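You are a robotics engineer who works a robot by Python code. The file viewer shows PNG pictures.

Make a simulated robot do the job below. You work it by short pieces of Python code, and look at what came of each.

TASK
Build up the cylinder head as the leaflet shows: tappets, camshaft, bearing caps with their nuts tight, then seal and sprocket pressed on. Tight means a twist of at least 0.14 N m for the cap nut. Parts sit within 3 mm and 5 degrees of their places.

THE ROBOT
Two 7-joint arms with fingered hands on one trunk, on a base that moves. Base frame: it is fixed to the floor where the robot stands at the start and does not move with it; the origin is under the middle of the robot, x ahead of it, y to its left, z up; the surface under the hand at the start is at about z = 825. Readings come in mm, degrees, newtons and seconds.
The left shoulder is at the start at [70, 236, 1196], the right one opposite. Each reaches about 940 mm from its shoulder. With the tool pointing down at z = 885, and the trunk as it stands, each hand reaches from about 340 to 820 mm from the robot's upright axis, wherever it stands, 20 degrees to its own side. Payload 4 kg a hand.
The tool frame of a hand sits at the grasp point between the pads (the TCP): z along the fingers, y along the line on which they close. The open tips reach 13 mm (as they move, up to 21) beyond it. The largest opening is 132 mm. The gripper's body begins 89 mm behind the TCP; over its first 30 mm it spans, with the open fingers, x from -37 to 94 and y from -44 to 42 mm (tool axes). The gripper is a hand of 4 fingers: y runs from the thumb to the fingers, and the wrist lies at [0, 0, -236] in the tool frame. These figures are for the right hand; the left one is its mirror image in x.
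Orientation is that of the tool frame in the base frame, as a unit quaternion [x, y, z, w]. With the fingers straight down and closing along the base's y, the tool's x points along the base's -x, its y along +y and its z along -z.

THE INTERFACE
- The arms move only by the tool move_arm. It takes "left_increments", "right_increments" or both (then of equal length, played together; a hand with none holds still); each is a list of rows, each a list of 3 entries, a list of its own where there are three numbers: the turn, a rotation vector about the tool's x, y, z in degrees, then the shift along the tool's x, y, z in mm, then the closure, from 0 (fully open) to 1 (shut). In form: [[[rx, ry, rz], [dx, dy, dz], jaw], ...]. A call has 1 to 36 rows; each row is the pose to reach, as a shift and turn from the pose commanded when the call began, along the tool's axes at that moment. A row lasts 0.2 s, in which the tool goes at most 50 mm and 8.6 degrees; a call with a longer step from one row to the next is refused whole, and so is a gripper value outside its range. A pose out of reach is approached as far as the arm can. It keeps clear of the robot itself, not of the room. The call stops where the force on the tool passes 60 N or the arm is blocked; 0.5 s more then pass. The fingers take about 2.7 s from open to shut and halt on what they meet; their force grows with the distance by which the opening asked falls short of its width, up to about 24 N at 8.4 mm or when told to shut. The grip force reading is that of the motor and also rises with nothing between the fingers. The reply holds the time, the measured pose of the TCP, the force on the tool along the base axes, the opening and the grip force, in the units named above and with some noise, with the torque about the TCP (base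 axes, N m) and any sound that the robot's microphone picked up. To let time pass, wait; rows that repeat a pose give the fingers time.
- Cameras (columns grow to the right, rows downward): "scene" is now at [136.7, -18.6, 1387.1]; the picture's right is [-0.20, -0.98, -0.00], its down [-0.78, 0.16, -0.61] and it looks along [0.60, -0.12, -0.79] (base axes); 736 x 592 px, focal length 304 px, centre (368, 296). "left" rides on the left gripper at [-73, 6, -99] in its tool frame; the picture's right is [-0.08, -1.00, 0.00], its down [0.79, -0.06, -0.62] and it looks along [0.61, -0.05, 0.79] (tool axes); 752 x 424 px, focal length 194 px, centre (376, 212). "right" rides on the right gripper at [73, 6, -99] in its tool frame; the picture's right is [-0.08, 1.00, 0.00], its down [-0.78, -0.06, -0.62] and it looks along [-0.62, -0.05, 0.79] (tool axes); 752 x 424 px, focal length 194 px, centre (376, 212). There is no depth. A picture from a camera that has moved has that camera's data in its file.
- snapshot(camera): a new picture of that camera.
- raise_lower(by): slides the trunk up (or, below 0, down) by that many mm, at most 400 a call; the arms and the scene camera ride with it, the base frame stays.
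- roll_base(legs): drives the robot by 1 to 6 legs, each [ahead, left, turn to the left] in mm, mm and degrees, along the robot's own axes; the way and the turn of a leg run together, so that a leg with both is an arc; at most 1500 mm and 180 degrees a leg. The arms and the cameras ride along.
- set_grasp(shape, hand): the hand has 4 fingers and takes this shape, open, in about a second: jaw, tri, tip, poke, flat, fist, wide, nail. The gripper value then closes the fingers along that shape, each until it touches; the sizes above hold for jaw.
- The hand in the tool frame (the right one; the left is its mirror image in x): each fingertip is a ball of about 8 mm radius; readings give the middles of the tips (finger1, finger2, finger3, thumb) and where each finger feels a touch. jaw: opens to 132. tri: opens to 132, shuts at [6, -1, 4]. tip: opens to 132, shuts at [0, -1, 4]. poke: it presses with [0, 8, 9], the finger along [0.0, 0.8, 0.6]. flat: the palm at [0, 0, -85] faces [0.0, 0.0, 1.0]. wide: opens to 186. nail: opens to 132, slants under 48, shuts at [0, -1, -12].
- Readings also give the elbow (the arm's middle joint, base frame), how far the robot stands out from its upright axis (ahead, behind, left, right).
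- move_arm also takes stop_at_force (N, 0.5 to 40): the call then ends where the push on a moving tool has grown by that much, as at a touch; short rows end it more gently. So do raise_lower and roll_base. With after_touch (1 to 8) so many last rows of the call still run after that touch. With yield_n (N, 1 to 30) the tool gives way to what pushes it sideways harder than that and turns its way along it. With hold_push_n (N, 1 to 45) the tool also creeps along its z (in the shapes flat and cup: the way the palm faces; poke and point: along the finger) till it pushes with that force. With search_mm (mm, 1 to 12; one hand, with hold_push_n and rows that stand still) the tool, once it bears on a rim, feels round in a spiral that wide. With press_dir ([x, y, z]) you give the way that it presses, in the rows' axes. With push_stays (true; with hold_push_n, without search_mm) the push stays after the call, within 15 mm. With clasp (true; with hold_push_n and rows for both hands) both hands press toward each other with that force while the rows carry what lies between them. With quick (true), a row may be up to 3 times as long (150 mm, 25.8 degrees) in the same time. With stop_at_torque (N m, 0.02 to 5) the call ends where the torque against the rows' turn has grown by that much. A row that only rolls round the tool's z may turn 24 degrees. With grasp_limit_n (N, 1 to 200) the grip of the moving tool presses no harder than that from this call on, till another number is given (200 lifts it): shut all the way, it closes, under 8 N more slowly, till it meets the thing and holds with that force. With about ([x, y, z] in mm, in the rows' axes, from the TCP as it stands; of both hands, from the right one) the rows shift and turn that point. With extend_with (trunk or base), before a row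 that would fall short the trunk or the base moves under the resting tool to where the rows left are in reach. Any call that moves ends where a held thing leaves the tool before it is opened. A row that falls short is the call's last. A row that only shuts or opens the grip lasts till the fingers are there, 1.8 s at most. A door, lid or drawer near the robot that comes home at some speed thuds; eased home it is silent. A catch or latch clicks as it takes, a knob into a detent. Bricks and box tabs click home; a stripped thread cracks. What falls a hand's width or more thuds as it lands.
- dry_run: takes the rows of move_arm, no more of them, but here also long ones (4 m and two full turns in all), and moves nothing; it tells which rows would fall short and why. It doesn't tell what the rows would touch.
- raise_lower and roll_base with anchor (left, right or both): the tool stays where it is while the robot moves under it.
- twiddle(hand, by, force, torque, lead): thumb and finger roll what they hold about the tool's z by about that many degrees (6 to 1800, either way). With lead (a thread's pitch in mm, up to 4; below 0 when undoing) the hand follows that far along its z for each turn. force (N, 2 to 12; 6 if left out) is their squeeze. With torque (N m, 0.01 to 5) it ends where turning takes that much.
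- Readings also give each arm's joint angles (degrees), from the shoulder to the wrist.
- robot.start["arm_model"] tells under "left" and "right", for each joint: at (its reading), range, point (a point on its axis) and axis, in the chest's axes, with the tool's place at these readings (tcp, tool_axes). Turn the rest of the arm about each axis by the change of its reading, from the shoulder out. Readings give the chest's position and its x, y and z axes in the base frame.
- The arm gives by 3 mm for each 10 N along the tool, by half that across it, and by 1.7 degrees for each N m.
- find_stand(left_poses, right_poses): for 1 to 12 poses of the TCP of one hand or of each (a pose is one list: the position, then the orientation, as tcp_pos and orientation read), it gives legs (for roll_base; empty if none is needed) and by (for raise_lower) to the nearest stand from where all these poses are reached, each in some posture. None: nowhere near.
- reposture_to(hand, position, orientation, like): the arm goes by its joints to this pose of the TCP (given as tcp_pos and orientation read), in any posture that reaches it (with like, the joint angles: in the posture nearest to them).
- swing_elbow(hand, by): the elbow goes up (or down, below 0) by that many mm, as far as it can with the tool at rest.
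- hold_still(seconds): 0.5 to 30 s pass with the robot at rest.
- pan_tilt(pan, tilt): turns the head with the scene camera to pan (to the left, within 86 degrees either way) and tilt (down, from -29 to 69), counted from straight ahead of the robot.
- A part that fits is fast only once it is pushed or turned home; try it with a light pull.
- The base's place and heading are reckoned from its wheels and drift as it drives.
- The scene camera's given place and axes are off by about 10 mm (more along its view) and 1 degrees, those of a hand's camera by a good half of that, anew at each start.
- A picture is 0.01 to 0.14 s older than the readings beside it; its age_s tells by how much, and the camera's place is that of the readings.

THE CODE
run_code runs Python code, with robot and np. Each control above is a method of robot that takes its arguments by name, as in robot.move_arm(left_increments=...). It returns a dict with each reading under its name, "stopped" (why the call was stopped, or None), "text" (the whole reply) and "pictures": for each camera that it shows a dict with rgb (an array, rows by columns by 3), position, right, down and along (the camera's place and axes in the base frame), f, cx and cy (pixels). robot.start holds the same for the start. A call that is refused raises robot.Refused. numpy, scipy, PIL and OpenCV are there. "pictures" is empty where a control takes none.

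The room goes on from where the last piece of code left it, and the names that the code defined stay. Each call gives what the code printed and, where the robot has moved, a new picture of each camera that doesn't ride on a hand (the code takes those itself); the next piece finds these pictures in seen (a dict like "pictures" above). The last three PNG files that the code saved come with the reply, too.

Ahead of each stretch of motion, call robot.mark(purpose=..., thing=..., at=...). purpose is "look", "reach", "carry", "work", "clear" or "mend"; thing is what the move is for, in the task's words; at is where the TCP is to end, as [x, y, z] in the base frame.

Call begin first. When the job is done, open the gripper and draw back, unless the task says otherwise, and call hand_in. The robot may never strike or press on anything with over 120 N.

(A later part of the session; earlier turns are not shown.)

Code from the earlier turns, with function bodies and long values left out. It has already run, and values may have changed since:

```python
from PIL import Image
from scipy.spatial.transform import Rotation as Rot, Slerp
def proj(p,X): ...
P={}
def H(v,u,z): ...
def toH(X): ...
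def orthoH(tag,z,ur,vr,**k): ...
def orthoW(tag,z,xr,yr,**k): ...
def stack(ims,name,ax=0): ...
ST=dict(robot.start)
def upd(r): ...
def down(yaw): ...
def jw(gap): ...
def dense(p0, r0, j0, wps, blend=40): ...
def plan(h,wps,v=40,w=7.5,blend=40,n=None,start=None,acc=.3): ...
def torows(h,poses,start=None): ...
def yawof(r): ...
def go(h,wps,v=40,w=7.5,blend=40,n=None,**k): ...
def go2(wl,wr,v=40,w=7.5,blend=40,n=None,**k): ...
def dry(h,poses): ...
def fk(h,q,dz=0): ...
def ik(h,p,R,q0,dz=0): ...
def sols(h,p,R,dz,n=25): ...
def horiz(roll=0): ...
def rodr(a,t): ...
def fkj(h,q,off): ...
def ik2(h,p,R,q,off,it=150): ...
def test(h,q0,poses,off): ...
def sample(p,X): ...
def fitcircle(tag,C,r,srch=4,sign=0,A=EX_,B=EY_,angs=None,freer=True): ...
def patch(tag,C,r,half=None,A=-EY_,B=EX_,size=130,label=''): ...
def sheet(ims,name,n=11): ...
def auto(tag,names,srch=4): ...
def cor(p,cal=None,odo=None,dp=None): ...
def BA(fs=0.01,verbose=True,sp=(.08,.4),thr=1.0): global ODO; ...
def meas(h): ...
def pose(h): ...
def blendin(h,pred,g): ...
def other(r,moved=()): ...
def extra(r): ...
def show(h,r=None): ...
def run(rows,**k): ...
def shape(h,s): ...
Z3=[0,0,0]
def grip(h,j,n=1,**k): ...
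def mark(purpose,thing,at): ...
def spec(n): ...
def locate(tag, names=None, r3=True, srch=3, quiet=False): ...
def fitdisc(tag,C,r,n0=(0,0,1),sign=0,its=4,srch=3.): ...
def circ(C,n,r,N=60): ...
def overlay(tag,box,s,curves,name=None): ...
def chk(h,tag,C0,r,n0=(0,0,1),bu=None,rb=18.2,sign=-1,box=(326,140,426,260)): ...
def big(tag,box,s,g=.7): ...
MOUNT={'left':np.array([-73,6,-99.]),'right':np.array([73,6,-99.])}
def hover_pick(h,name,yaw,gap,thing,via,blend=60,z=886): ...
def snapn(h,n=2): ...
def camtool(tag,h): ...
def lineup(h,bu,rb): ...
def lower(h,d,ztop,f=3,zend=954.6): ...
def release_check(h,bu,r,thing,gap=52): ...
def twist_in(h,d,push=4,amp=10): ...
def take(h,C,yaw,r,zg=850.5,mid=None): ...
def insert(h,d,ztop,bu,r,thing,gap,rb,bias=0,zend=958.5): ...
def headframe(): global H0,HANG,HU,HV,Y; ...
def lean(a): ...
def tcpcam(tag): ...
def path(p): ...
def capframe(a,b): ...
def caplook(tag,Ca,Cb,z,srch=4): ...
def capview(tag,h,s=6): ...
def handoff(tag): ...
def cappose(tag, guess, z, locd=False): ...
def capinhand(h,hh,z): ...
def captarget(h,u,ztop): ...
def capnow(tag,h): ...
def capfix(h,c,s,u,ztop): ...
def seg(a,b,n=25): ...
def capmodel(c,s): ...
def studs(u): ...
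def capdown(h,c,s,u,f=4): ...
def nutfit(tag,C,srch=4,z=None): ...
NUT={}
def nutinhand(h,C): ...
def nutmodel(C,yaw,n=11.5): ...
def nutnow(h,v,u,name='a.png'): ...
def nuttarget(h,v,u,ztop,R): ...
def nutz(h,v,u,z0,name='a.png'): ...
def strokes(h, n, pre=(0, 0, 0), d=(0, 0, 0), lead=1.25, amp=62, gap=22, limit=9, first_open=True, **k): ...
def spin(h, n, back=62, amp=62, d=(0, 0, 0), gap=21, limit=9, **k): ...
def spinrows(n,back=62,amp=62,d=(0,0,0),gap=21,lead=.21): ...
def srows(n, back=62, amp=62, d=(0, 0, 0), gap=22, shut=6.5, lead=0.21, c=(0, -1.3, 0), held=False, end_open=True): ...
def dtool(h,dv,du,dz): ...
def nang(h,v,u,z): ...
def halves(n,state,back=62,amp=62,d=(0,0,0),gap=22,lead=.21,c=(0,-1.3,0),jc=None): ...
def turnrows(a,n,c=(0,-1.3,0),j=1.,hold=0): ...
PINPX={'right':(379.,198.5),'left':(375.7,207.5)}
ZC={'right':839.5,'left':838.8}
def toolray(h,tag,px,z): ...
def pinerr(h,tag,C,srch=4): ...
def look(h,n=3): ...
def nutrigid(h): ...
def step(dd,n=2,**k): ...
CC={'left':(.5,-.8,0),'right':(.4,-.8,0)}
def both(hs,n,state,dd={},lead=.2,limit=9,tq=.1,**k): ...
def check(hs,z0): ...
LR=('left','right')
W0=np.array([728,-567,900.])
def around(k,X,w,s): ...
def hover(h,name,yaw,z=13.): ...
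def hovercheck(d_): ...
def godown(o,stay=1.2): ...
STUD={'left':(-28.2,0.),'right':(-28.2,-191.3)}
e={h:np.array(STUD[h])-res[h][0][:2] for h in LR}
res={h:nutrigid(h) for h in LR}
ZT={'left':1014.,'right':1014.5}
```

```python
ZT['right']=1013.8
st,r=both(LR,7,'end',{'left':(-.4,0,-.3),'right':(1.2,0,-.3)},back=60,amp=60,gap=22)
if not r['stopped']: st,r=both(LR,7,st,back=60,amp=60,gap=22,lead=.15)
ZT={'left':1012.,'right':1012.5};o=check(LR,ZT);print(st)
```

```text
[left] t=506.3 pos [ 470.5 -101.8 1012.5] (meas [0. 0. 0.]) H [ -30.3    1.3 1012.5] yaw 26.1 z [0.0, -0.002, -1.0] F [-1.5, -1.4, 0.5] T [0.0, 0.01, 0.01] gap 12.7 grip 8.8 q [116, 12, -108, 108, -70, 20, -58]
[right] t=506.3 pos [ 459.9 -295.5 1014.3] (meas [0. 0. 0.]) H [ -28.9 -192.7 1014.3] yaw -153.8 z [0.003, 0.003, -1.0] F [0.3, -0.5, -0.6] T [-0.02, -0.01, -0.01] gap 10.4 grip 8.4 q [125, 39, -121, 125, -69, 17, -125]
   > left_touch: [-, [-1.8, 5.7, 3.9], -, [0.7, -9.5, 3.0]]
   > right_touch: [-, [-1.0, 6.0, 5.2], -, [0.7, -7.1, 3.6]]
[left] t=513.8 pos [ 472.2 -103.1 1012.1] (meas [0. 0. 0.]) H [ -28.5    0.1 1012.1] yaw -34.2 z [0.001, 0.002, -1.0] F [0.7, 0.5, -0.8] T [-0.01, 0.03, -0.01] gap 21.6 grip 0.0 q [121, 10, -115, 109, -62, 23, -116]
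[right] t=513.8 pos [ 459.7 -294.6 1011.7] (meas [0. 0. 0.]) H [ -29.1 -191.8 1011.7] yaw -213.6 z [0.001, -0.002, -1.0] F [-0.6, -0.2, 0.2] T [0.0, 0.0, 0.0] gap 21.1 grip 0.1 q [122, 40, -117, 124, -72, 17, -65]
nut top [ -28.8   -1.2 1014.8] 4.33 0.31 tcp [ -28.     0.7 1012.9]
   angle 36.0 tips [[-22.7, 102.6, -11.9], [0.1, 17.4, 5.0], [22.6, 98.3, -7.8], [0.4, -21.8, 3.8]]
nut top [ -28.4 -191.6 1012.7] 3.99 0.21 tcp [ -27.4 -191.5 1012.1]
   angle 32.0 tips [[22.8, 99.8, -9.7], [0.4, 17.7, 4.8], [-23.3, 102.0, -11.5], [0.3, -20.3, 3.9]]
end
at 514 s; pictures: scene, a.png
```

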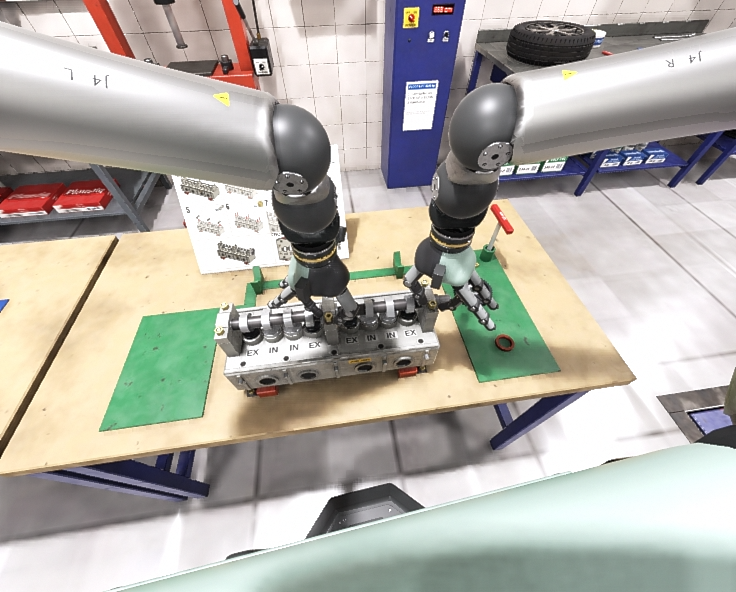

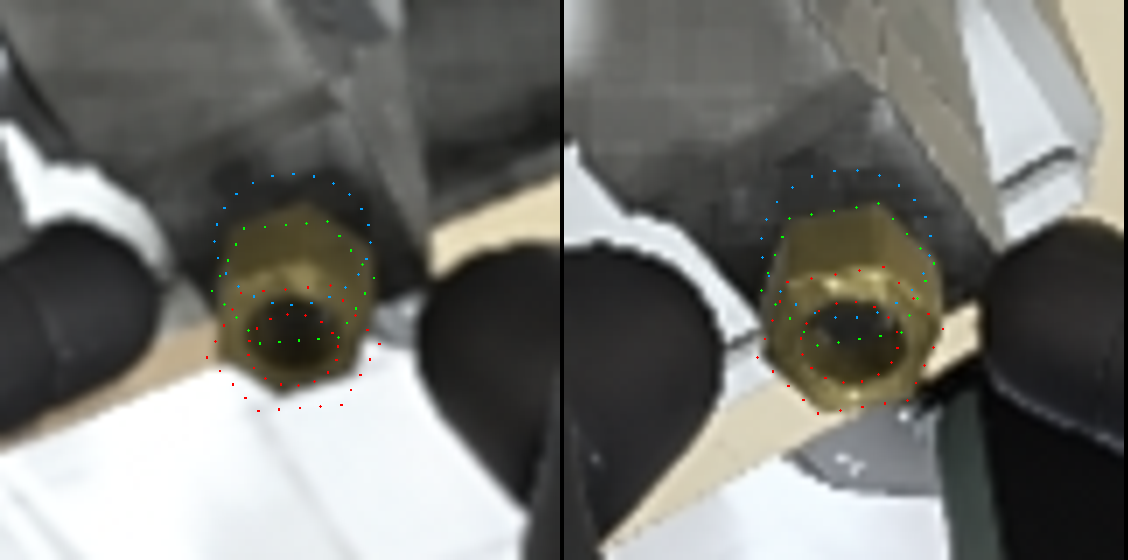

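```python
st,r=both(LR,7,'end',{'left':(0,0,0),'right':(-.3,0,0)},back=58,amp=56,gap=21,lead=.05)
if not r['stopped']: st,r=both(LR,7,st,back=56,amp=56,gap=21,lead=.05)
ZT={'left':1010.5,'right':1011.3};o=check(LR,ZT);print(st)
```

```text
[left] t=521.3 pos [ 469.9 -102.5 1011.8] (meas [0. 0. 0.]) H [ -30.8    0.5 1011.8] yaw 24.0 z [-0.001, 0.004, -1.0] F [-1.4, 0.4, 0.4] T [0.02, 0.04, -0.01] gap 9.8 grip 8.7 q [117, 11, -109, 108, -69, 20, -60]
[right] t=521.3 pos [ 460.7 -296.2 1011.5] (meas [0. 0. 0.]) H [ -28.  -193.4 1011.5] yaw -155.8 z [0.0, -0.002, -1.0] F [0.3, 0.2, -0.4] T [0.0, -0.01, 0.01] gap 10.1 grip 8.9 q [124, 40, -120, 124, -70, 17, -123]
   > left_touch: [-, [-1.3, 5.9, 5.2], -, [-2.4, -9.4, 3.2]]
   > right_touch: [-, [-0.2, 5.9, 4.7], -, [1.4, -6.8, 2.8]]
[left] t=528.8 pos [ 472.6 -102.7 1012.4] (meas [0. 0. 0.]) H [ -28.1    0.5 1012.4] yaw -31.9 z [-0.0, 0.0, -1.0] F [-0.5, 1.0, 0.0] T [0.0, -0.02, 0.02] gap 20.4 grip 0.0 q [121, 10, -114, 109, -63, 23, -114]
[right] t=528.8 pos [ 459.5 -294.  1012.9] (meas [0. 0. 0.]) H [ -29.3 -191.3 1012.9] yaw -211.7 z [0.002, 0.001, -1.0] F [-0.6, 0.1, 0.3] T [0.03, 0.03, 0.04] gap 20.7 grip 0.0 q [122, 41, -116, 124, -72, 16, -67]
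nut top [ -27.7    1.  1014.7] 4.01 0.3 tcp [ -28.3    0.4 1012.6]
   angle 50.0 tips [[-22.7, 93.3, -5.5], [-0.6, 16.5, 4.9], [22.6, 98.3, -7.8], [-0.5, -19.8, 3.4]]
nut top [ -28.  -190.9 1014.5] 4.58 0.3 tcp [ -28.1 -191.9 1012.4]
   angle 41.0 tips [[23.0, 97.9, -9.0], [-0.3, 18.2, 5.0], [-22.8, 97.7, -7.9], [0.3, -19.1, 2.9]]
end
at 529 s; pictures: scene, a.png
```

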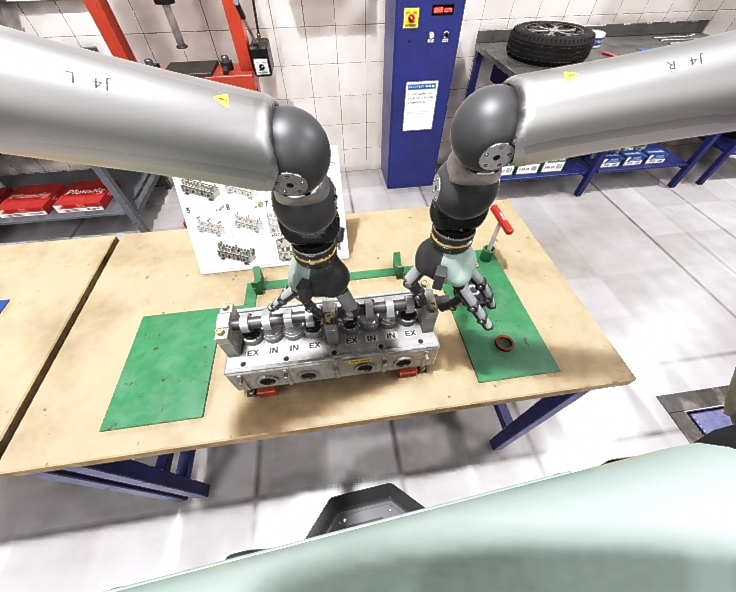

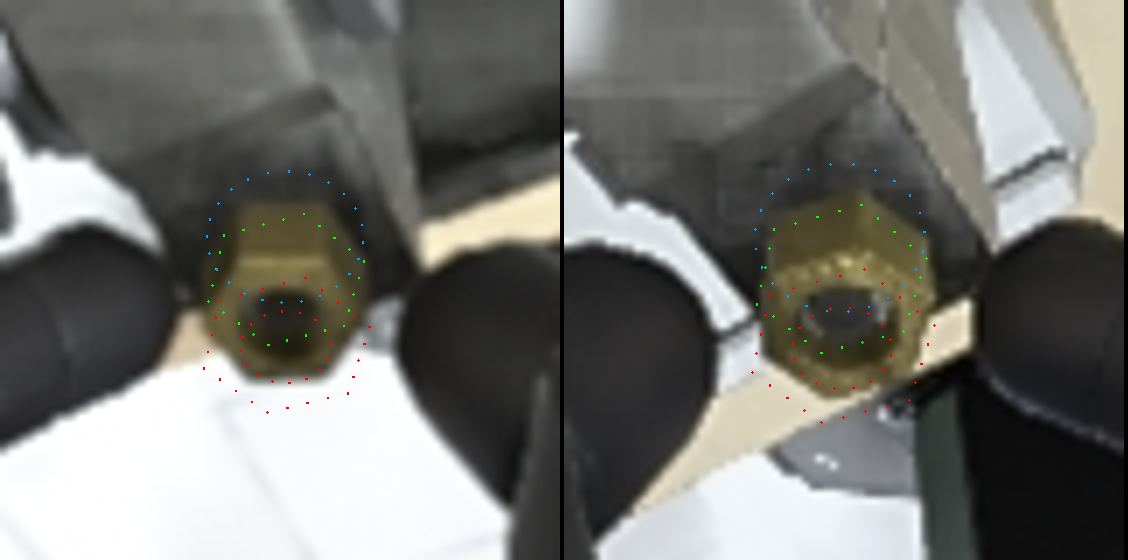

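```python
from scipy.ndimage import map_coordinates,gaussian_filter
def hexedges(C,a,o,af=12.8,n=10.):
    th=np.radians(a+30+60*np.arange(7));V=C+af/np.sqrt(3)*np.stack([np.cos(th),np.sin(th),0*th],1);E=[]
    for i in range(6):
        E.append((V[i],V[i+1]));m=(V[i]+V[i+1])/2
        if (o-m)[:2]@(m-C)[:2]>0: E.append((V[i]-[0,0,n],V[i+1]-[0,0,n]))
    return E
def hexscore(c,img,C,a,af=12.8):
    E=hexedges(C,a,c['position'],af);A=proj(c,np.array([e[0] for e in E]));B=proj(c,np.array([e[1] for e in E]))
    f=np.linspace(.15,.85,5);X=A[:,None]+(B-A)[:,None]*f[None,:,None];T=(B-A)/np.linalg.norm(B-A,axis=1)[:,None];N=np.stack([T[:,1],-T[:,0]],1)[:,None]*.8
    g=lambda Y:np.stack([map_coordinates(img[...,k],[Y[...,1],Y[...,0]],order=1) for k in range(3)],-1)
    return np.sqrt(np.linalg.norm(g(X+N)-g(X-N),axis=-1)).mean()
def hexfit(tag,v,u,zs=np.arange(1006,1016.1,.5),lat=(-.5,0,.5)):
    c=cor(P[tag]);img=np.sqrt(c['rgb'].astype(float))*16;best=(0,);side=np.cross(c['along'],[0,0,1]);side/=np.linalg.norm(side)
    for z in zs:
        for a in np.arange(0,60,4.):
            s=hexscore(c,img,H(v,u,z),a)
            if s>best[0]:best=(s,z,a,0)
    _,z0,a0,_=best
    for z in z0+np.arange(-.5,.51,.25):
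        for a in a0+np.arange(-4,4.1,1):
            for l in lat:
                s=hexscore(c,img,H(v,u,z)+l*side,a)
                if s>best[0]:best=(s,z,a%60,l)
    return best[1],best[2],best[0],best[3]
def check(hs,z0=None):
    ims=[];out={}
    for h in hs:
        v,u=STUD[h];t=snapn(h,4);locate(t,quiet=True);z,a,s,l=hexfit(t,v,u);print(h,'nut top',z,'angle',a,'score',round(s,2),l,'tcp',toH(tcpcam(t)))
        box=(336,160,416,240) if h=='left' else (340,150,420,230)
        ims.append(overlay(t,box,7,nutmodel(H(v,u,z),a+30,10)+[circ(H(v,u,997.6),(0,0,1),7.5,24)]));out[h]=toH(tcpcam(t));NST[(v,round(u))]=(z,a)
    stack(ims,'a.png',1);return out
NST={}
o=check(LR)
```

```text
left nut top 1011.0 angle 32.0 score 7.45 0 tcp [ -28.3    0.4 1012.6]
right nut top 1011.5 angle 45.0 score 7.4 0 tcp [ -28.1 -191.9 1012.4]
at 529 s; pictures: a.png
```

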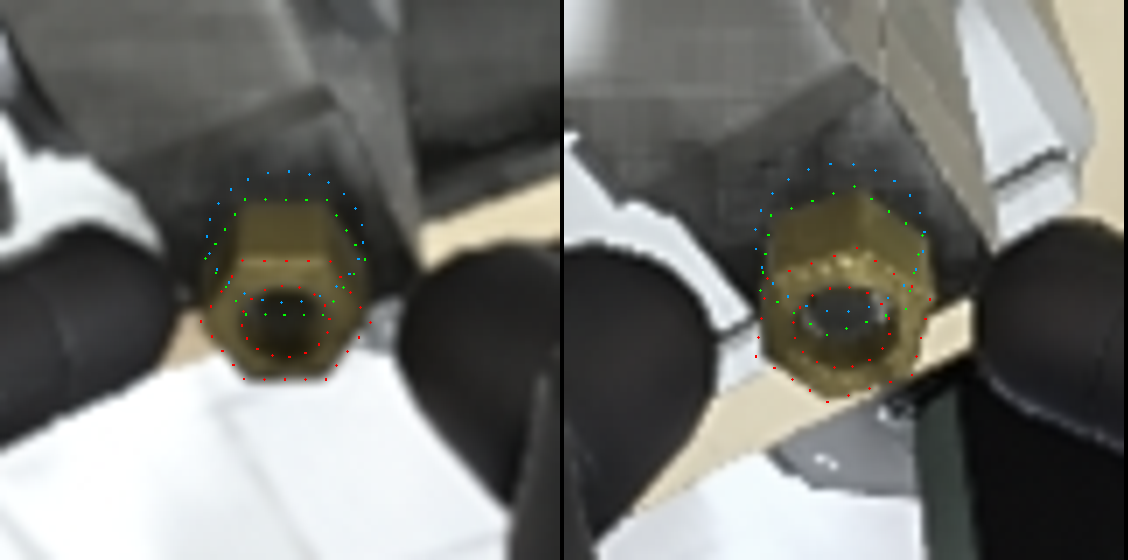

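```python
st,r=both(LR,7,'end',{'left':(.4,-.3,-.5),'right':(0,.3,-.5)},back=56,amp=56,gap=21,lead=.05)
if not r['stopped']: st,r=both(LR,7,st,back=56,amp=56,gap=21,lead=.03)
o=check(LR);print(st)
```

```text
[left] t=536.3 pos [ 472.6 -103.5 1011.8] (meas [0. 0. 0.]) H [ -28.    -0.3 1011.8] yaw 24.1 z [-0.002, -0.0, -1.0] F [-0.9, -0.6, -0.3] T [-0.01, 0.01, 0.0] gap 10.6 grip 9.2 q [116, 11, -109, 108, -70, 20, -60]
[right] t=536.3 pos [ 460.  -296.1 1011.4] (meas [0. 0. 0.]) H [ -28.7 -193.3 1011.4] yaw -155.5 z [0.003, 0.003, -1.0] F [-1.1, 0.4, 0.3] T [-0.01, 0.02, 0.02] gap 11.2 grip 9.3 q [124, 40, -119, 125, -70, 17, -123]
   > left_touch: [-, [-1.1, 6.2, 4.5], -, [1.3, -8.2, 3.1]]
   > right_touch: [-, [-1.1, 6.3, 4.7], -, [2.3, -6.8, 3.1]]
[left] t=543.8 pos [ 472.8 -103.7 1011.3] (meas [0. 0. 0.]) H [ -27.8   -0.5 1011.3] yaw -32.0 z [0.006, 0.0, -1.0] F [-0.6, 0.5, 0.6] T [0.03, -0.03, -0.01] gap 19.4 grip 0.0 q [121, 10, -114, 109, -62, 22, -114]
[right] t=543.8 pos [ 458.3 -294.8 1012.4] (meas [0. 0. 0.]) H [ -30.5 -192.1 1012.4] yaw -211.7 z [-0.001, -0.004, -1.0] F [0.4, -0.3, 0.4] T [0.02, 0.05, 0.02] gap 20.4 grip 0.0 q [121, 40, -116, 124, -73, 16, -67]
left nut top 1010.0 angle 46.0 score 7.41 0 tcp [ -28.3   -0.3 1011.5]
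right nut top 1010.0 angle 50.0 score 7.36 0 tcp [ -28.3 -191.3 1011.4]
end
at 544 s; pictures: scene, a.png
```

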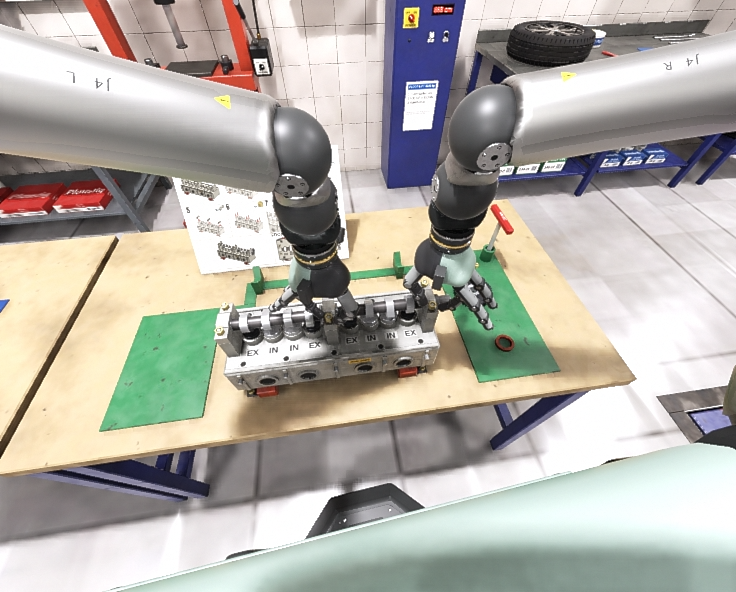

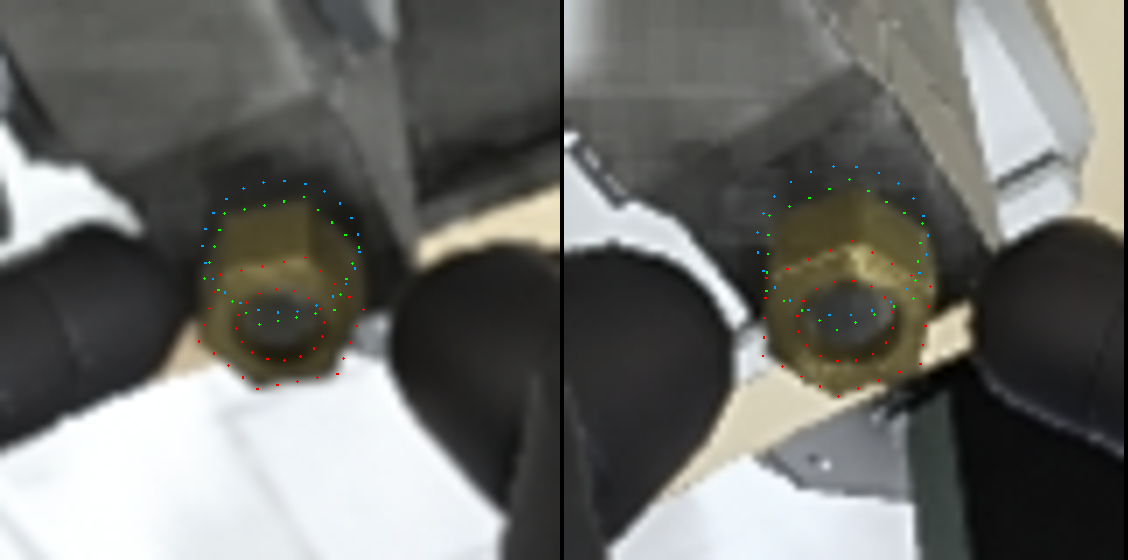

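```python
def ppx(k,X,w,s,x,y):
    u,v=proj(cor(P[k]),np.array(X,float)[None])[0];return int(u-w)+(x+.5)/s-.5,int(v-w)+(y+.5)/s-.5
# near and far ends of the handle's top, holder top centre
obs={'near':[('R0',50,6,803-604,309),('R1',40,8,922-644,285),('Sw',40,8,500,285),('R63',75,4,385,410)],
     'far':[('R0',50,6,868-604,527),('R1',40,8,948-644,586),('Sw',40,8,372,82)],
     'holder':[('R0',50,6,902-604,216),('R1',40,8,953-644,224),('Sw',40,8,335,428),('R63',75,4,477,299)]}
def tri2(L):
    A=np.zeros((3,3));b=np.zeros(3);rays=[]
    for k,(u,v) in L:
        c=cor(P[k]);d=c['along']+c['right']*(u-c['cx'])/c['f']+c['down']*(v-c['cy'])/c['f'];d/=np.linalg.norm(d)
        M=np.eye(3)-np.outer(d,d);A+=M;b+=M@c['position'];rays.append((c['position'],M))
    X=np.linalg.solve(A,b);return X,[round(np.linalg.norm(M@(X-o)),1) for o,M in rays]
for n,L in obs.items(): print(n,*tri2([(k,ppx(k,W0,w,s,x,y)) for k,w,s,x,y in L]))
print(tri2([('R70',(137,1005-856)),('R63',ppx('R63',W0,75,4,477,299)),('R0',ppx('R0',W0,50,6,298,216))]))
```

```text
near [ 659.4 -567.9  971.6] [np.float64(2.3), np.float64(1.3), np.float64(1.2), np.float64(1.8)]
far [ 761.4 -574.5  975.6] [np.float64(0.7), np.float64(0.4), np.float64(1.0)]
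holder [ 710.5 -572.6  867.1] [np.float64(0.6), np.float64(0.7), np.float64(0.8), np.float64(1.3)]
(array([ 712.8, -573.1,  864.3]), [np.float64(0.4), np.float64(1.0), np.float64(0.7)])
at 544 s; pictures: none, as the robot has not moved
```

```python
WA,WB=np.array([659,-568,965.]),np.array([762,-575,965.]);WX=np.array([711,-572.5])
def segd(Pn,A,B):
    t=np.clip((Pn-A)@(B-A)/((B-A)@(B-A)),0,1);return np.linalg.norm(Pn-(A+t[:,None]*(B-A)),axis=1)
def boxpts(lo,hi,n=9):
    g=np.meshgrid(*[np.linspace(a,b,n) for a,b in zip(lo,hi)]);return np.stack([x.ravel() for x in g],1)
HANDP=np.concatenate([boxpts((-40,-44,-200),(40,44,-89)),boxpts((-15,-70,-100),(15,-10,-20)),boxpts((-36,10,-110),(36,111,-20))])
def leaned(yaw,l): return down(yaw)*Rot.from_euler('y',-l,degrees=True)
C=NUT['nR3'][0]
for l in(0,15,20,25):
    R=leaned(-63,l);X=np.array([C[0],C[1],840])+R.apply(HANDP)
    print(l,'palm dir',np.round(R.apply([0,0,-1]),2),'clear handle',round(segd(X,WA,WB).min()-11,1),'shaft',round(segd(X,np.r_[WX,830],np.r_[WX,965]).min()-6,1),'camera',np.round(np.array([C[0],C[1],840])+R.apply([73,6,-99])),'idle',np.round(np.array([C[0],C[1],840])+R.apply([23,95,-4])))
R=leaned(-63,20)
dry('right',[(np.array([480,-340,1060.]),down(130)),(np.array([520,-380,1060.]),down(40)),(np.array([580,-420,1040.]),down(-40)),(np.array([C[0],C[1],840])+R.apply([0,0,-100]),R),(np.array([C[0],C[1],840]),R)])
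print(test('right',ST['right_joint angles'],[(np.array([520,-380,1060.]),down(40)),(np.array([580,-420,1040.]),down(-40)),(np.array([C[0],C[1],840])+R.apply([0,0,-100]),R),(np.array([C[0],C[1],840]),R)],[19,-106,60]))
```

```text
0 palm dir [0. 0. 1.] clear handle -5.2 shaft 4.5 camera [ 656. -464.  939.] idle [ 758. -468.  844.]
15 palm dir [-0.1  0.2  1. ] clear handle 3.2 shaft 14.0 camera [ 645. -443.  917.] idle [ 758. -468.  838.]
20 palm dir [-0.2  0.3  0.9] clear handle 13.5 shaft 16.5 camera [ 642. -437.  908.] idle [ 758. -468.  836.]
25 palm dir [-0.2  0.4  0.9] clear handle 21.8 shaft 19.3 camera [ 640. -432.  899.] idle [ 758. -468.  834.]
right hand would fall short: row 3, 4, 5 (row 3: joint 3, 7 at its end (1 is at the shoulder); short by 25.0 mm and 90.0 degrees; another posture of the arm reaches the last pose; with extend_with the robot looks for a place from which the rows are in reach)
right fingertips at the last pose, as now bent (base frame): [[764.0, -463.0, 842.0], [702.0, -525.0, 835.0], [782.0, -503.0, 857.0], [670.0, -540.0, 837.0]]
   right [ 520 -380 1060] err 0.0 marg 11 [ 133   43 -129  110  -73   26   20] [ 300 -562 1426]
   right [ 580 -420 1040] err 0.0 marg 12 [ 127   40 -132   94  -72   26   87] [ 325 -549 1409]
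   right [ 668 -501  934] err 0.0 marg 15 [ 109   34 -131   77  -69    2  104] [ 382 -517 1333]
   right [ 684 -531  840] err 0.0 marg 20 [  95   33 -127   64  -62   -2   97] [ 394 -512 1261]
None
at 544 s; pictures: scene
```

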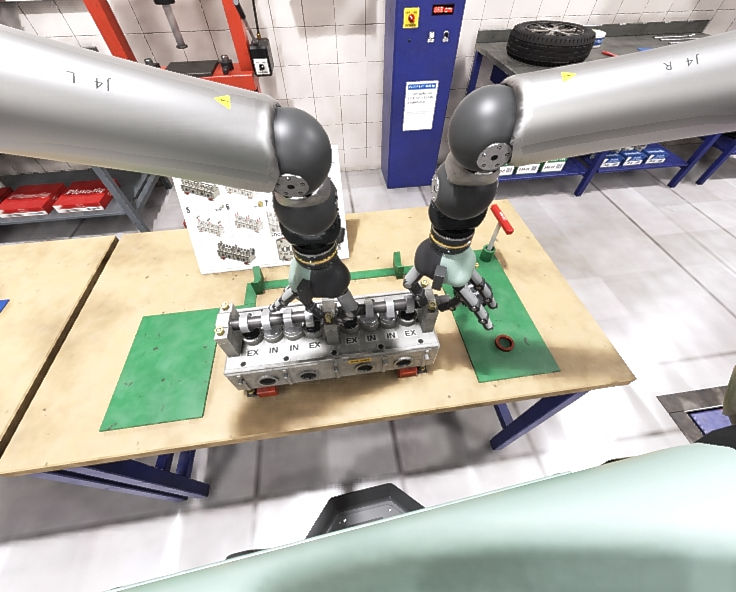

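```python
def torows(h,poses,start=None):
    p0,r0=start or pose(h);rows=[];prev=np.zeros(3)
    for p,r,j in poses:
        rv=np.degrees((r0.inv()*r).as_rotvec());n=np.linalg.norm(rv)
        if n>1e-6:
            alt=rv*(n-360)/n
            if np.linalg.norm(alt-prev)<np.linalg.norm(rv-prev): rv=alt
        prev=rv;rows.append([rv.tolist(),r0.inv().apply(p-p0).tolist(),float(np.clip(j,0,1))])
    return rows
RN=leaned(-63,19);PINT=np.array([.3,-1.,4.7])
TN=np.array([C[0],C[1],834.8])-RN.apply(PINT);TN[:2]-=[.5,0]
pr=pose('right')[0]
wr=[(pr+[0,0,32],pose('right')[1],None),(np.array([500,-345,1062.]),down(90),jw(26)),(np.array([560,-400,1058.]),down(0),None),(TN+RN.apply([0,0,-165]),RN,None),(TN+RN.apply([0,0,-30])+[0,0,0],RN,None),(TN+[0,0,14],RN,None)]
pp=plan('right',wr,32,8.2,25);print(len(pp))
rows=torows('right',pp);print(robot.dry_run(right_increments=rows)['text'])
print(max(np.degrees((a[1].inv()*b[1]).magnitude()) for a,b in zip(pp,pp[1:])),max(np.linalg.norm(a[0]-b[0]) for a,b in zip(pp,pp[1:])))
CAMP=boxpts((50,-20,-125),(94,35,-80),4)
for p_,R_,_ in pp[::3]+pp[-1:]:
    X=p_+R_.apply(np.concatenate([HANDP,CAMP]));print(np.round(p_),round(yawof(R_)),round(segd(X,WA,WB).min()-11))
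```

```text
34
every row is in reach
right fingertips at the last pose, as now bent (base frame): [[764.0, -462.0, 856.0], [702.0, -523.0, 849.0], [782.0, -502.0, 870.0], [670.0, -539.0, 850.0]]
8.198757283306765 31.995150373879845
[ 458. -295. 1018.] -212 262
[ 470. -308. 1049.] -227 268
[ 487. -329. 1056.] -252 251
[ 504. -348. 1061.] 83 233
[ 521. -364. 1061.] 59 201
[ 537. -379. 1060.] 34 182
[ 555. -395. 1057.] 10 162
[ 583. -419. 1043.] -15 141
[ 620. -450. 1020.] -38 112
[ 659. -483.  987.] -62 70
[ 674. -512.  897.] -63 34
[ 683. -530.  853.] -63 8
[ 683. -530.  853.] -63 8
at 544 s; pictures: scene
```

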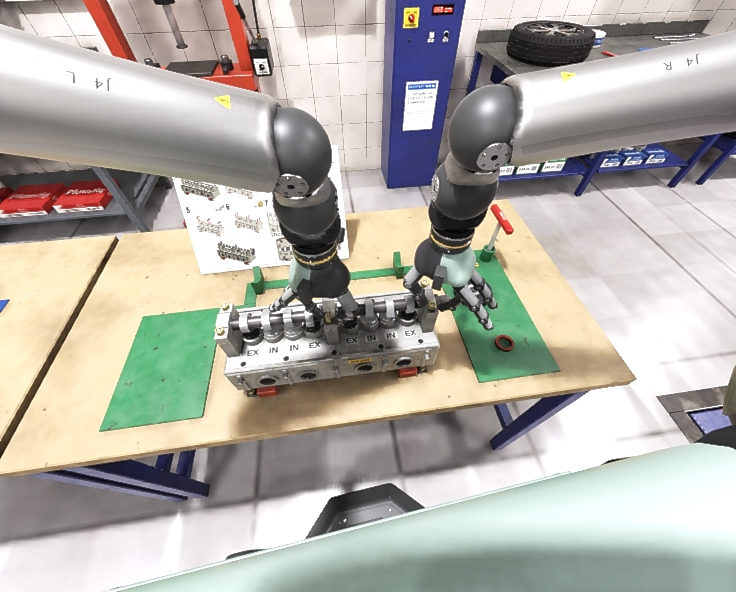

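```python
pl,Rl=pose('left')
wl=[(pl+[0,0,34],Rl,None),(np.array([470,60,1075.]),down(-5),None),(np.array([450,340,1060.]),down(25),jw(50))]
mark('reach','cap nut',TN)
n=len(pp);ppl=plan('left',wl,32,8.2,25,18);ppl=ppl+[ppl[-1]]*(n-len(ppl))
r=run({'left':torows('left',ppl),'right':torows('right',pp)})
def leanerr(h,t,C0):
    C1,a,rr,e=nutfit(t,C0,4);c=cor(P[t]);p,R=pose(h);px=proj(c,C1[None])[0]
    d=R.apply(toolray(h,t,px,50)-MOUNT[h]);o=p+R.apply(MOUNT[h]);top=o+d*(ZC[h]-2.5-o[2])/d[2]
    pin=p+R.apply(toolray(h,t,PINPX[h],2.5)+[0,0,2.3]);err=top-[0,0,2.3]-pin
    print('nut',C1,'angle',a,'fit',round(rr,2),round(e,2),'err world',err,'tool',R.inv().apply(err))
    overlay(t,(316,140,436,250),6,nutmodel(C1,a+30,10),'a.png');return err,C1,a
t=look('right');err,C1,a=leanerr('right',t,C);Image.fromarray(P[t]['rgb']).save('b.png')
```

```text
[left] t=548.4 pos [ 449.6  322.5 1058.7] (meas [0. 0. 0.]) H [ -77.3  423.5 1058.7] yaw 23.2 z [-0.004, -0.001, -1.0] F [0.8, 0.3, 0.1] T [-0.01, 0.01, -0.02] gap 50.6 grip 0.1 q [151, 66, -145, 114, -85, 20, -119]
[right] t=548.4 pos [ 544.6 -384.5 1058.7] (meas [0. 0. 0.]) H [  61.2 -276.3 1058.7] yaw 26.3 z [0.001, 0.002, -1.0] F [0.1, -0.4, -0.1] T [0.01, -0.01, -0.04] gap 26.1 grip 0.0 q [129, 43, -127, 104, -75, 25, 30]
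   > left hand out of reach, approached as far as the arm can: row 17 (row 17: joint 3, 5 at its end (1 is at the shoulder); short by 14.0 mm and 1.0 degrees)
nut [ 686.9 -530.6  838.3] angle 25.0 fit 3.61 0.11 err world [ 140.2 -153.7 -219.2] tool [ -56.9 -200.3  219. ]
at 548 s; pictures: scene, a.png, b.png
```

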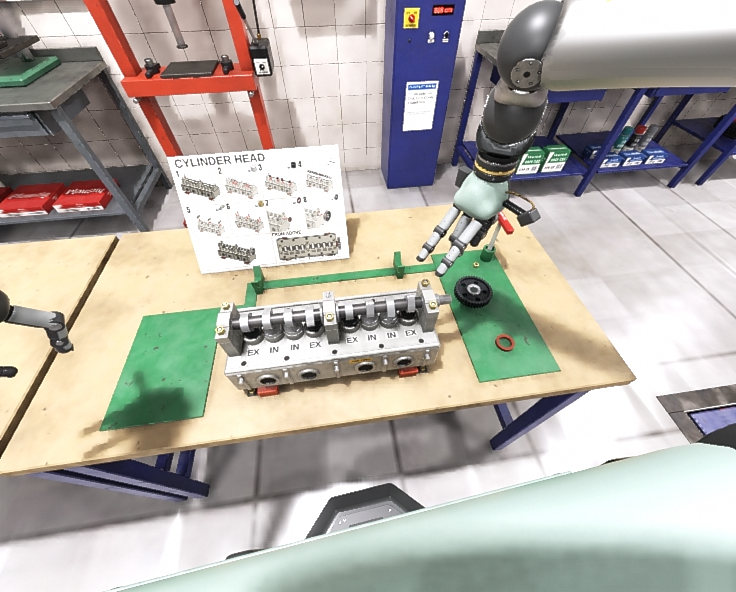

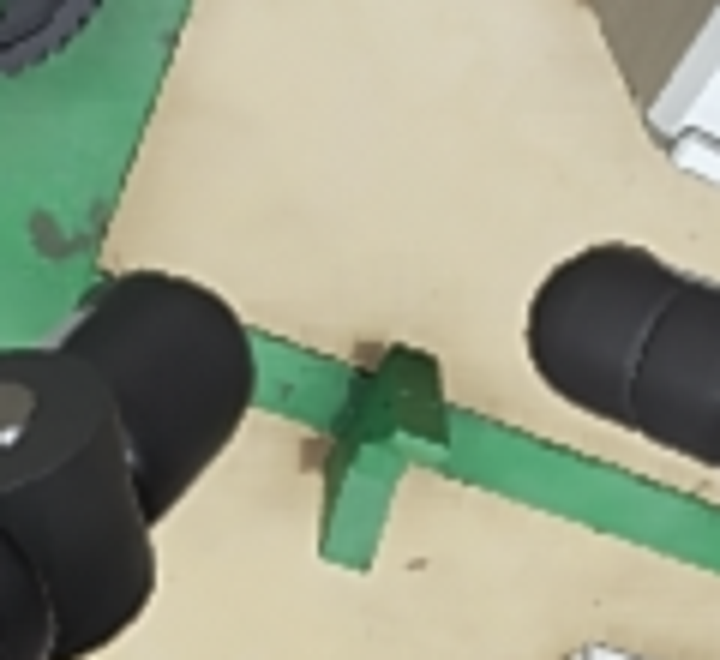

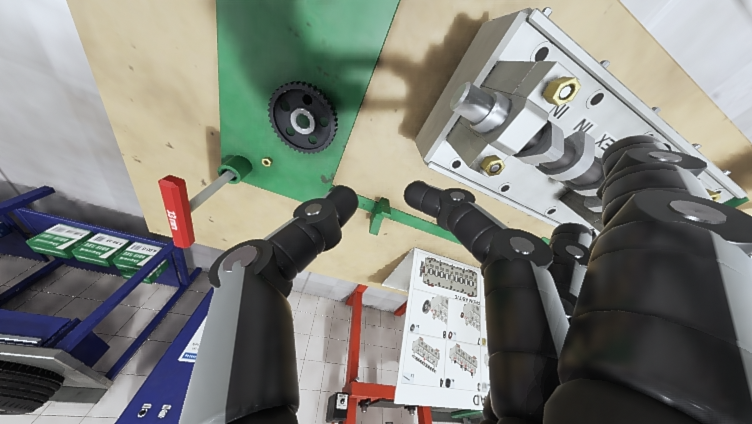

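```python
Wtag=t
r=go('right',wr[2:],32,8.2,25)
t=look('right');err,C1,a=leanerr('right',t,C);Image.fromarray(P[t]['rgb']).save('b.png')
```

```text
[right] t=552.7 pos [ 682.6 -529.7  853.1] (meas [-0.8  0.  -0.3]) H [ 207.9 -412.7  853.1] yaw -63.1 z [0.148, -0.29, -0.945] F [-0.6, 0.2, -1.1] T [-0.03, 0.0, -0.01] gap 26.1 grip 0.1 q [94, 36, -122, 65, -65, -4, 95]
nut [ 686.3 -529.6  838.3] angle 26.0 fit 4.3 0.21 err world [  2.8   3.9 -12.6] tool [ 6.2  4.3 11.2]
at 553 s; pictures: scene, a.png, b.png
```

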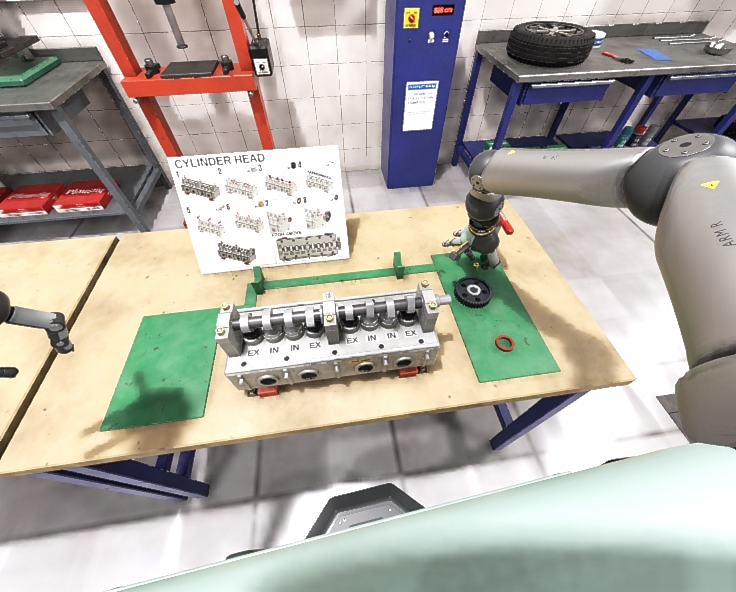

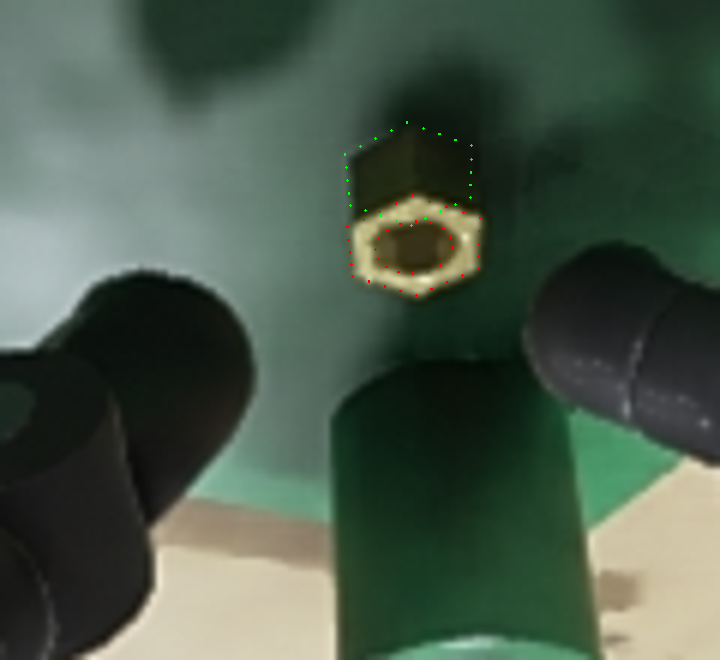

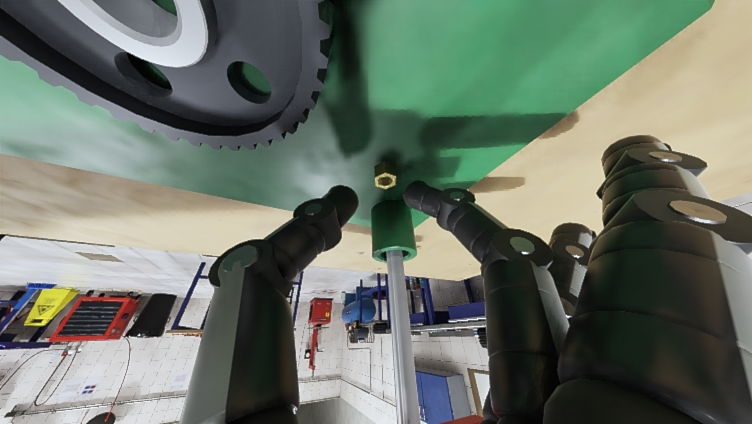

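```python
ex=np.array([-.454,.891,0]);ey=np.array([.891,.454,0]);p,R=pose('right')
dw=ex*1.3+ey*3.6
rows=[[Z3,R.inv().apply(dw*min(1,f*1.6)+[0,0,-14.2*f]).tolist(),jw(26)] for f in(.3,.55,.72,.82,.91,1)]
r=run({'right':rows},stop_at_force=2)
t=look('right');err,C1,a=leanerr('right',t,C1);print(err@ex,err@ey,ST['right_fingertips'])
```

```text
[right] t=554.5 pos [ 686.2 -528.4  840.3] (meas [0. 0. 0.]) H [ 211.4 -411.2  840.3] yaw -63.2 z [0.148, -0.29, -0.945] F [-1.0, 0.4, 1.0] T [0.0, 0.0, 0.01] gap 26.2 grip 0.1 q [92, 34, -122, 63, -64, -4, 95]
   > stopped in row 6 (right hand): the force on the tool changed by as much as was asked; the commanded pose now lies on the row's line, as far along as the tool got
   STOPPED stopped in row 6 (right hand): the force on the tool changed by as much as was asked; the commanded pose now lies on the row's line, as far along as the tool got
nut [ 686.5 -530.1  838.3] angle 26.0 fit 4.31 0.22 err world [-0.5 -0.1  0.1] tool [ 0.1 -0.5 -0.1]
0.09706196700169847 -0.478415181820155 [[22.3, 102.3, -11.3], [0.4, 21.0, 5.6], [-22.0, 102.9, -12.5], [0.5, -21.6, 2.2]]
at 555 s; pictures: scene, a.png
```

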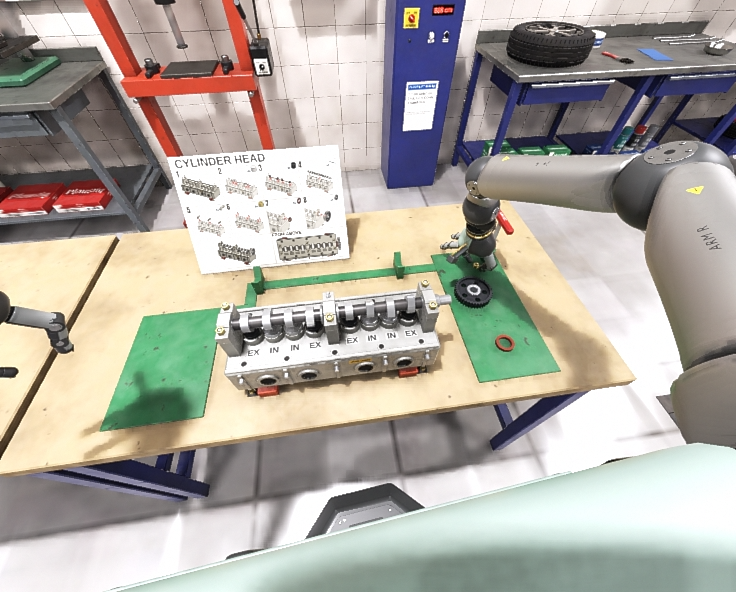

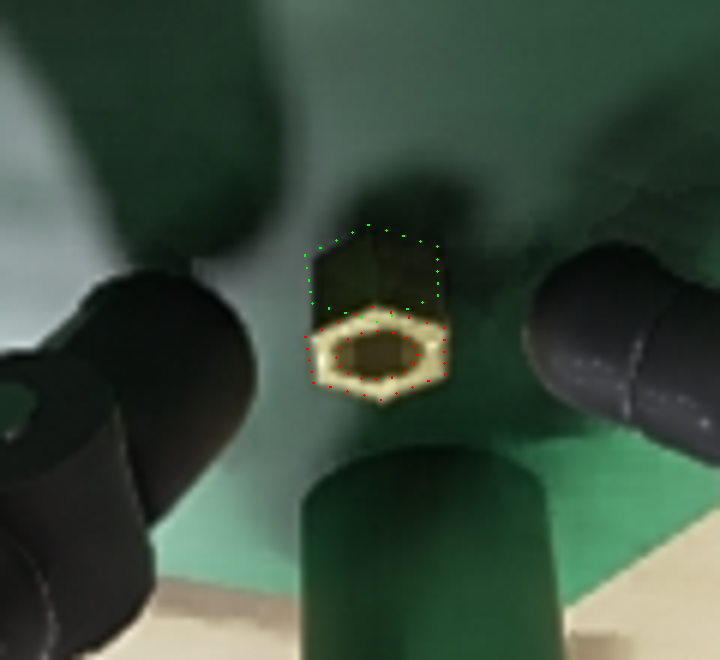

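```python
r=run({'right':[[Z3,[0,0,.3],jw(26)]]+[[Z3,[0,0,.3],1.]]*3},grasp_limit_n=5)
t=look('right');err,C1,a=leanerr('right',t,C1);print(err@ex,err@ey,ST['right_fingertips'])
```

```text
[right] t=556.4 pos [ 686.3 -527.3  840. ] (meas [ 0.   1.1 -0.1]) H [ 211.4 -410.1  840. ] yaw -63.2 z [0.148, -0.29, -0.945] F [-1.0, -0.5, 1.7] T [-0.01, 0.03, 0.01] gap 4.3 grip 2.8 q [92, 34, -122, 63, -64, -4, 95]
   > left_mean force: [-0.13, -0.06, 0.08]
   > right_mean force: [-0.61, -0.18, 1.72]
   > right_touch: [-, -, -, [5.4, -11.1, 12.1]]
nut [ 684.1 -534.4  838.3] angle 6.0 fit 3.83 0.4 err world [-3.4 -6.5  0.5] tool [-4.2 -5.9  0.9]
-4.241036306121104 -5.928574364534447 [[22.9, 93.9, -5.0], [-0.1, 5.5, 4.5], [-22.8, 95.9, -5.6], [0.7, -12.6, 2.9]]
at 556 s; pictures: scene, a.png
```

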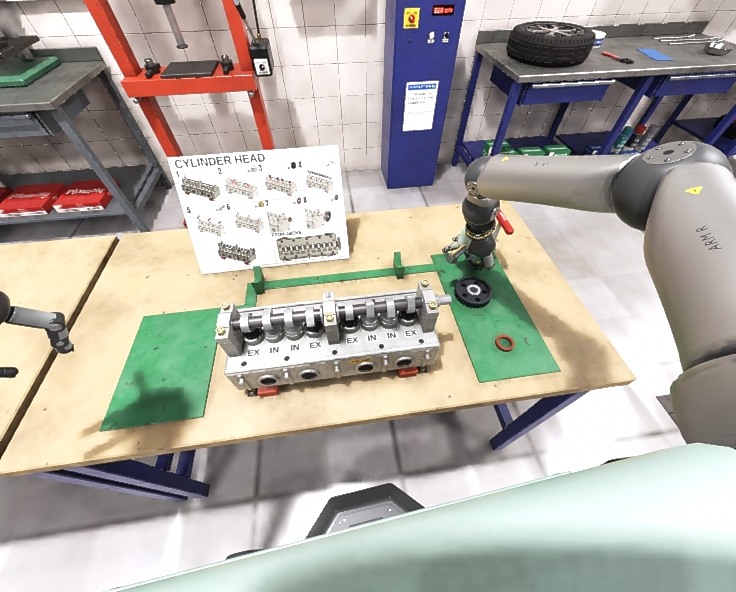

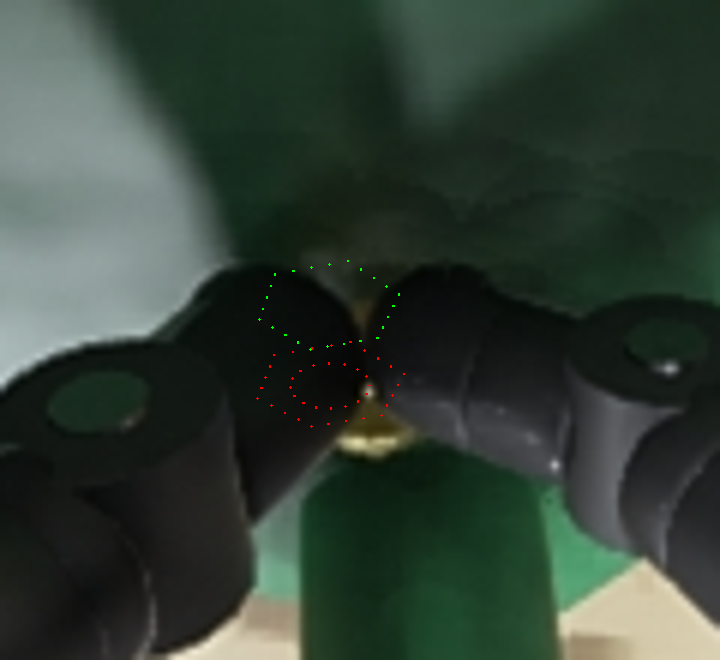

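```python
mark('mend','cap nut',pose('right')[0])
r=run({'right':[[Z3,[0,0,-1.5],jw(10)],[Z3,[0,0,-2.6],jw(20)],[Z3,[0,0,-3],jw(26)],[Z3,[0,0,-3],jw(26)]]})
t=look('right',4);err,C1,a=leanerr('right',t,np.array([686.5,-530.1,838.3])-ex*10);print(err@ex,err@ey,ST['right_fingertips'])
for l in(19,24,28):
    R_=leaned(-63,l);X=np.array([C1[0],C1[1]+1.5,840])+R_.apply(HANDP)
    print(l,'clear handle',round(segd(X,WA,WB).min()-11,1),'shaft',round(segd(X,np.r_[WX,830],np.r_[WX,965]).min()-6,1),'camera',np.round(np.array([C1[0],C1[1],840])+R_.apply([73,6,-99])),'idle',np.round(np.array([C1[0],C1[1],840])+R_.apply([23,95,-4])))
```

```text
[right] t=558.0 pos [ 685.6 -526.1  842.9] (meas [-0.3  0.4  0.2]) H [ 210.6 -408.9  842.9] yaw -63.2 z [0.148, -0.29, -0.945] F [0.1, -0.2, 0.5] T [0.0, 0.02, -0.04] gap 26.8 grip 0.0 q [93, 34, -122, 63, -64, -4, 95]
nut [ 690.9 -539.5  838.3] angle 24.0 fit 4.25 0.24 err world [  2.6 -11.3  -2.4] tool [-9.9 -2.8  6. ]
-11.2985564384908 -2.8162923148493486 [[22.8, 101.2, -12.2], [0.2, 21.3, 4.6], [-23.5, 102.2, -11.9], [0.1, -22.8, 2.9]]
19 clear handle 1.6 shaft 8.5 camera [ 650. -447.  910.] idle [ 765. -476.  836.]
24 clear handle 12.0 shaft 10.9 camera [ 648. -442.  901.] idle [ 765. -476.  834.]
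28 clear handle 18.6 shaft 13.1 camera [ 646. -438.  893.] idle [ 766. -477.  833.]
at 558 s; pictures: scene, a.png
```

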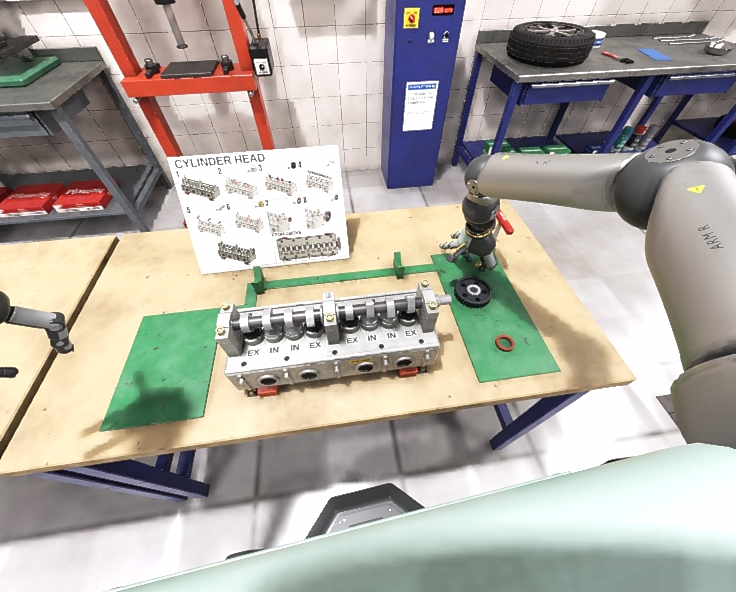

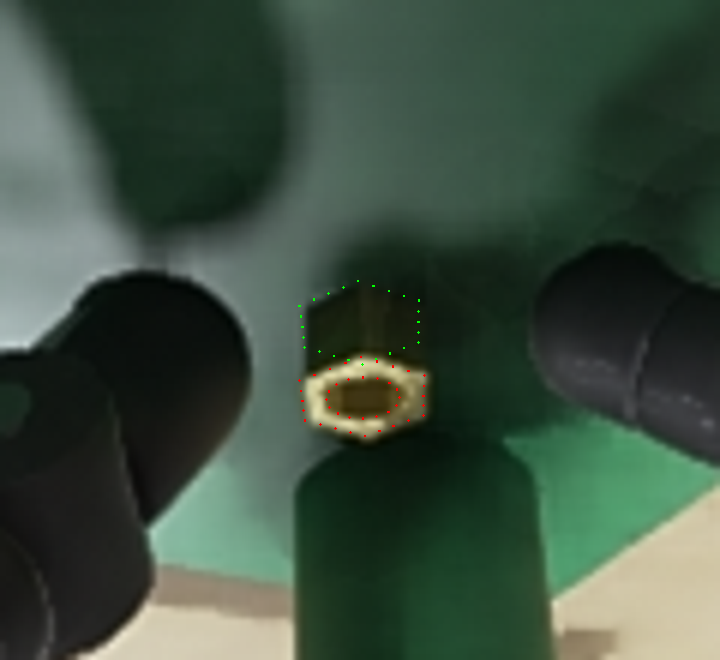

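```python
def leanerr(h,t,C0,ztop=836.45):
    C1,a,rr,e=nutfit(t,C0,4);c=cor(P[t]);p,R=pose(h);px=proj(c,C1[None])[0]
    d=R.apply(toolray(h,t,px,50)-MOUNT[h]);o=p+R.apply(MOUNT[h]);top=o+d*(ztop-o[2])/d[2]
    pin=p+R.apply(toolray(h,t,PINPX[h],3.4)+[0,0,1.1]);err=top-[0,0,.5]-pin
    print('nut',C1,'angle',a,'fit',round(rr,2),round(e,2),'err ex,ey,z',round(err@ex,1),round(err@ey,1),round(err[2],1))
    overlay(t,(316,140,436,250),6,nutmodel(C1,a+30,10),'a.png');return err,C1,a
err,C1,a=leanerr('right',t,C1)
p,R=pose('right');RN=leaned(-65,23);pin=p+R.apply([0,-1,4.5])
T=pin+err-ex*.8+[0,0,1.2]-RN.apply([0,-1,4.5])
r=go('right',[(T+[0,0,1.5],RN,jw(24)),(T,RN,jw(21))],v=5,w=2,blend=1,stop_at_force=4)
t=look('right',4);err,C1,a=leanerr('right',t,C1);print(ST['right_fingertips'])
```

```text
nut [ 690.9 -539.5  838.3] angle 24.0 fit 4.25 0.24 err ex,ey,z -11.6 -2.8 -1.7
[right] t=559.3 pos [ 688.3 -538.1  842. ] (meas [-0.3  0.1 -0.4]) H [ 214.1 -420.7  842. ] yaw -65.0 z [0.165, -0.351, -0.922] F [0.0, -0.6, 0.3] T [0.02, -0.02, -0.01] gap 20.5 grip 0.0 q [92, 34, -123, 63, -65, -7, 97]
nut [ 688.7 -539.6  838.3] angle 26.0 fit 4.27 0.21 err ex,ey,z 3.8 0.8 -0.5
[[22.2, 98.1, -9.1], [-0.1, 18.2, 4.9], [-22.9, 100.2, -10.0], [0.9, -20.9, 4.2]]
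at 559 s; pictures: scene, a.png
```

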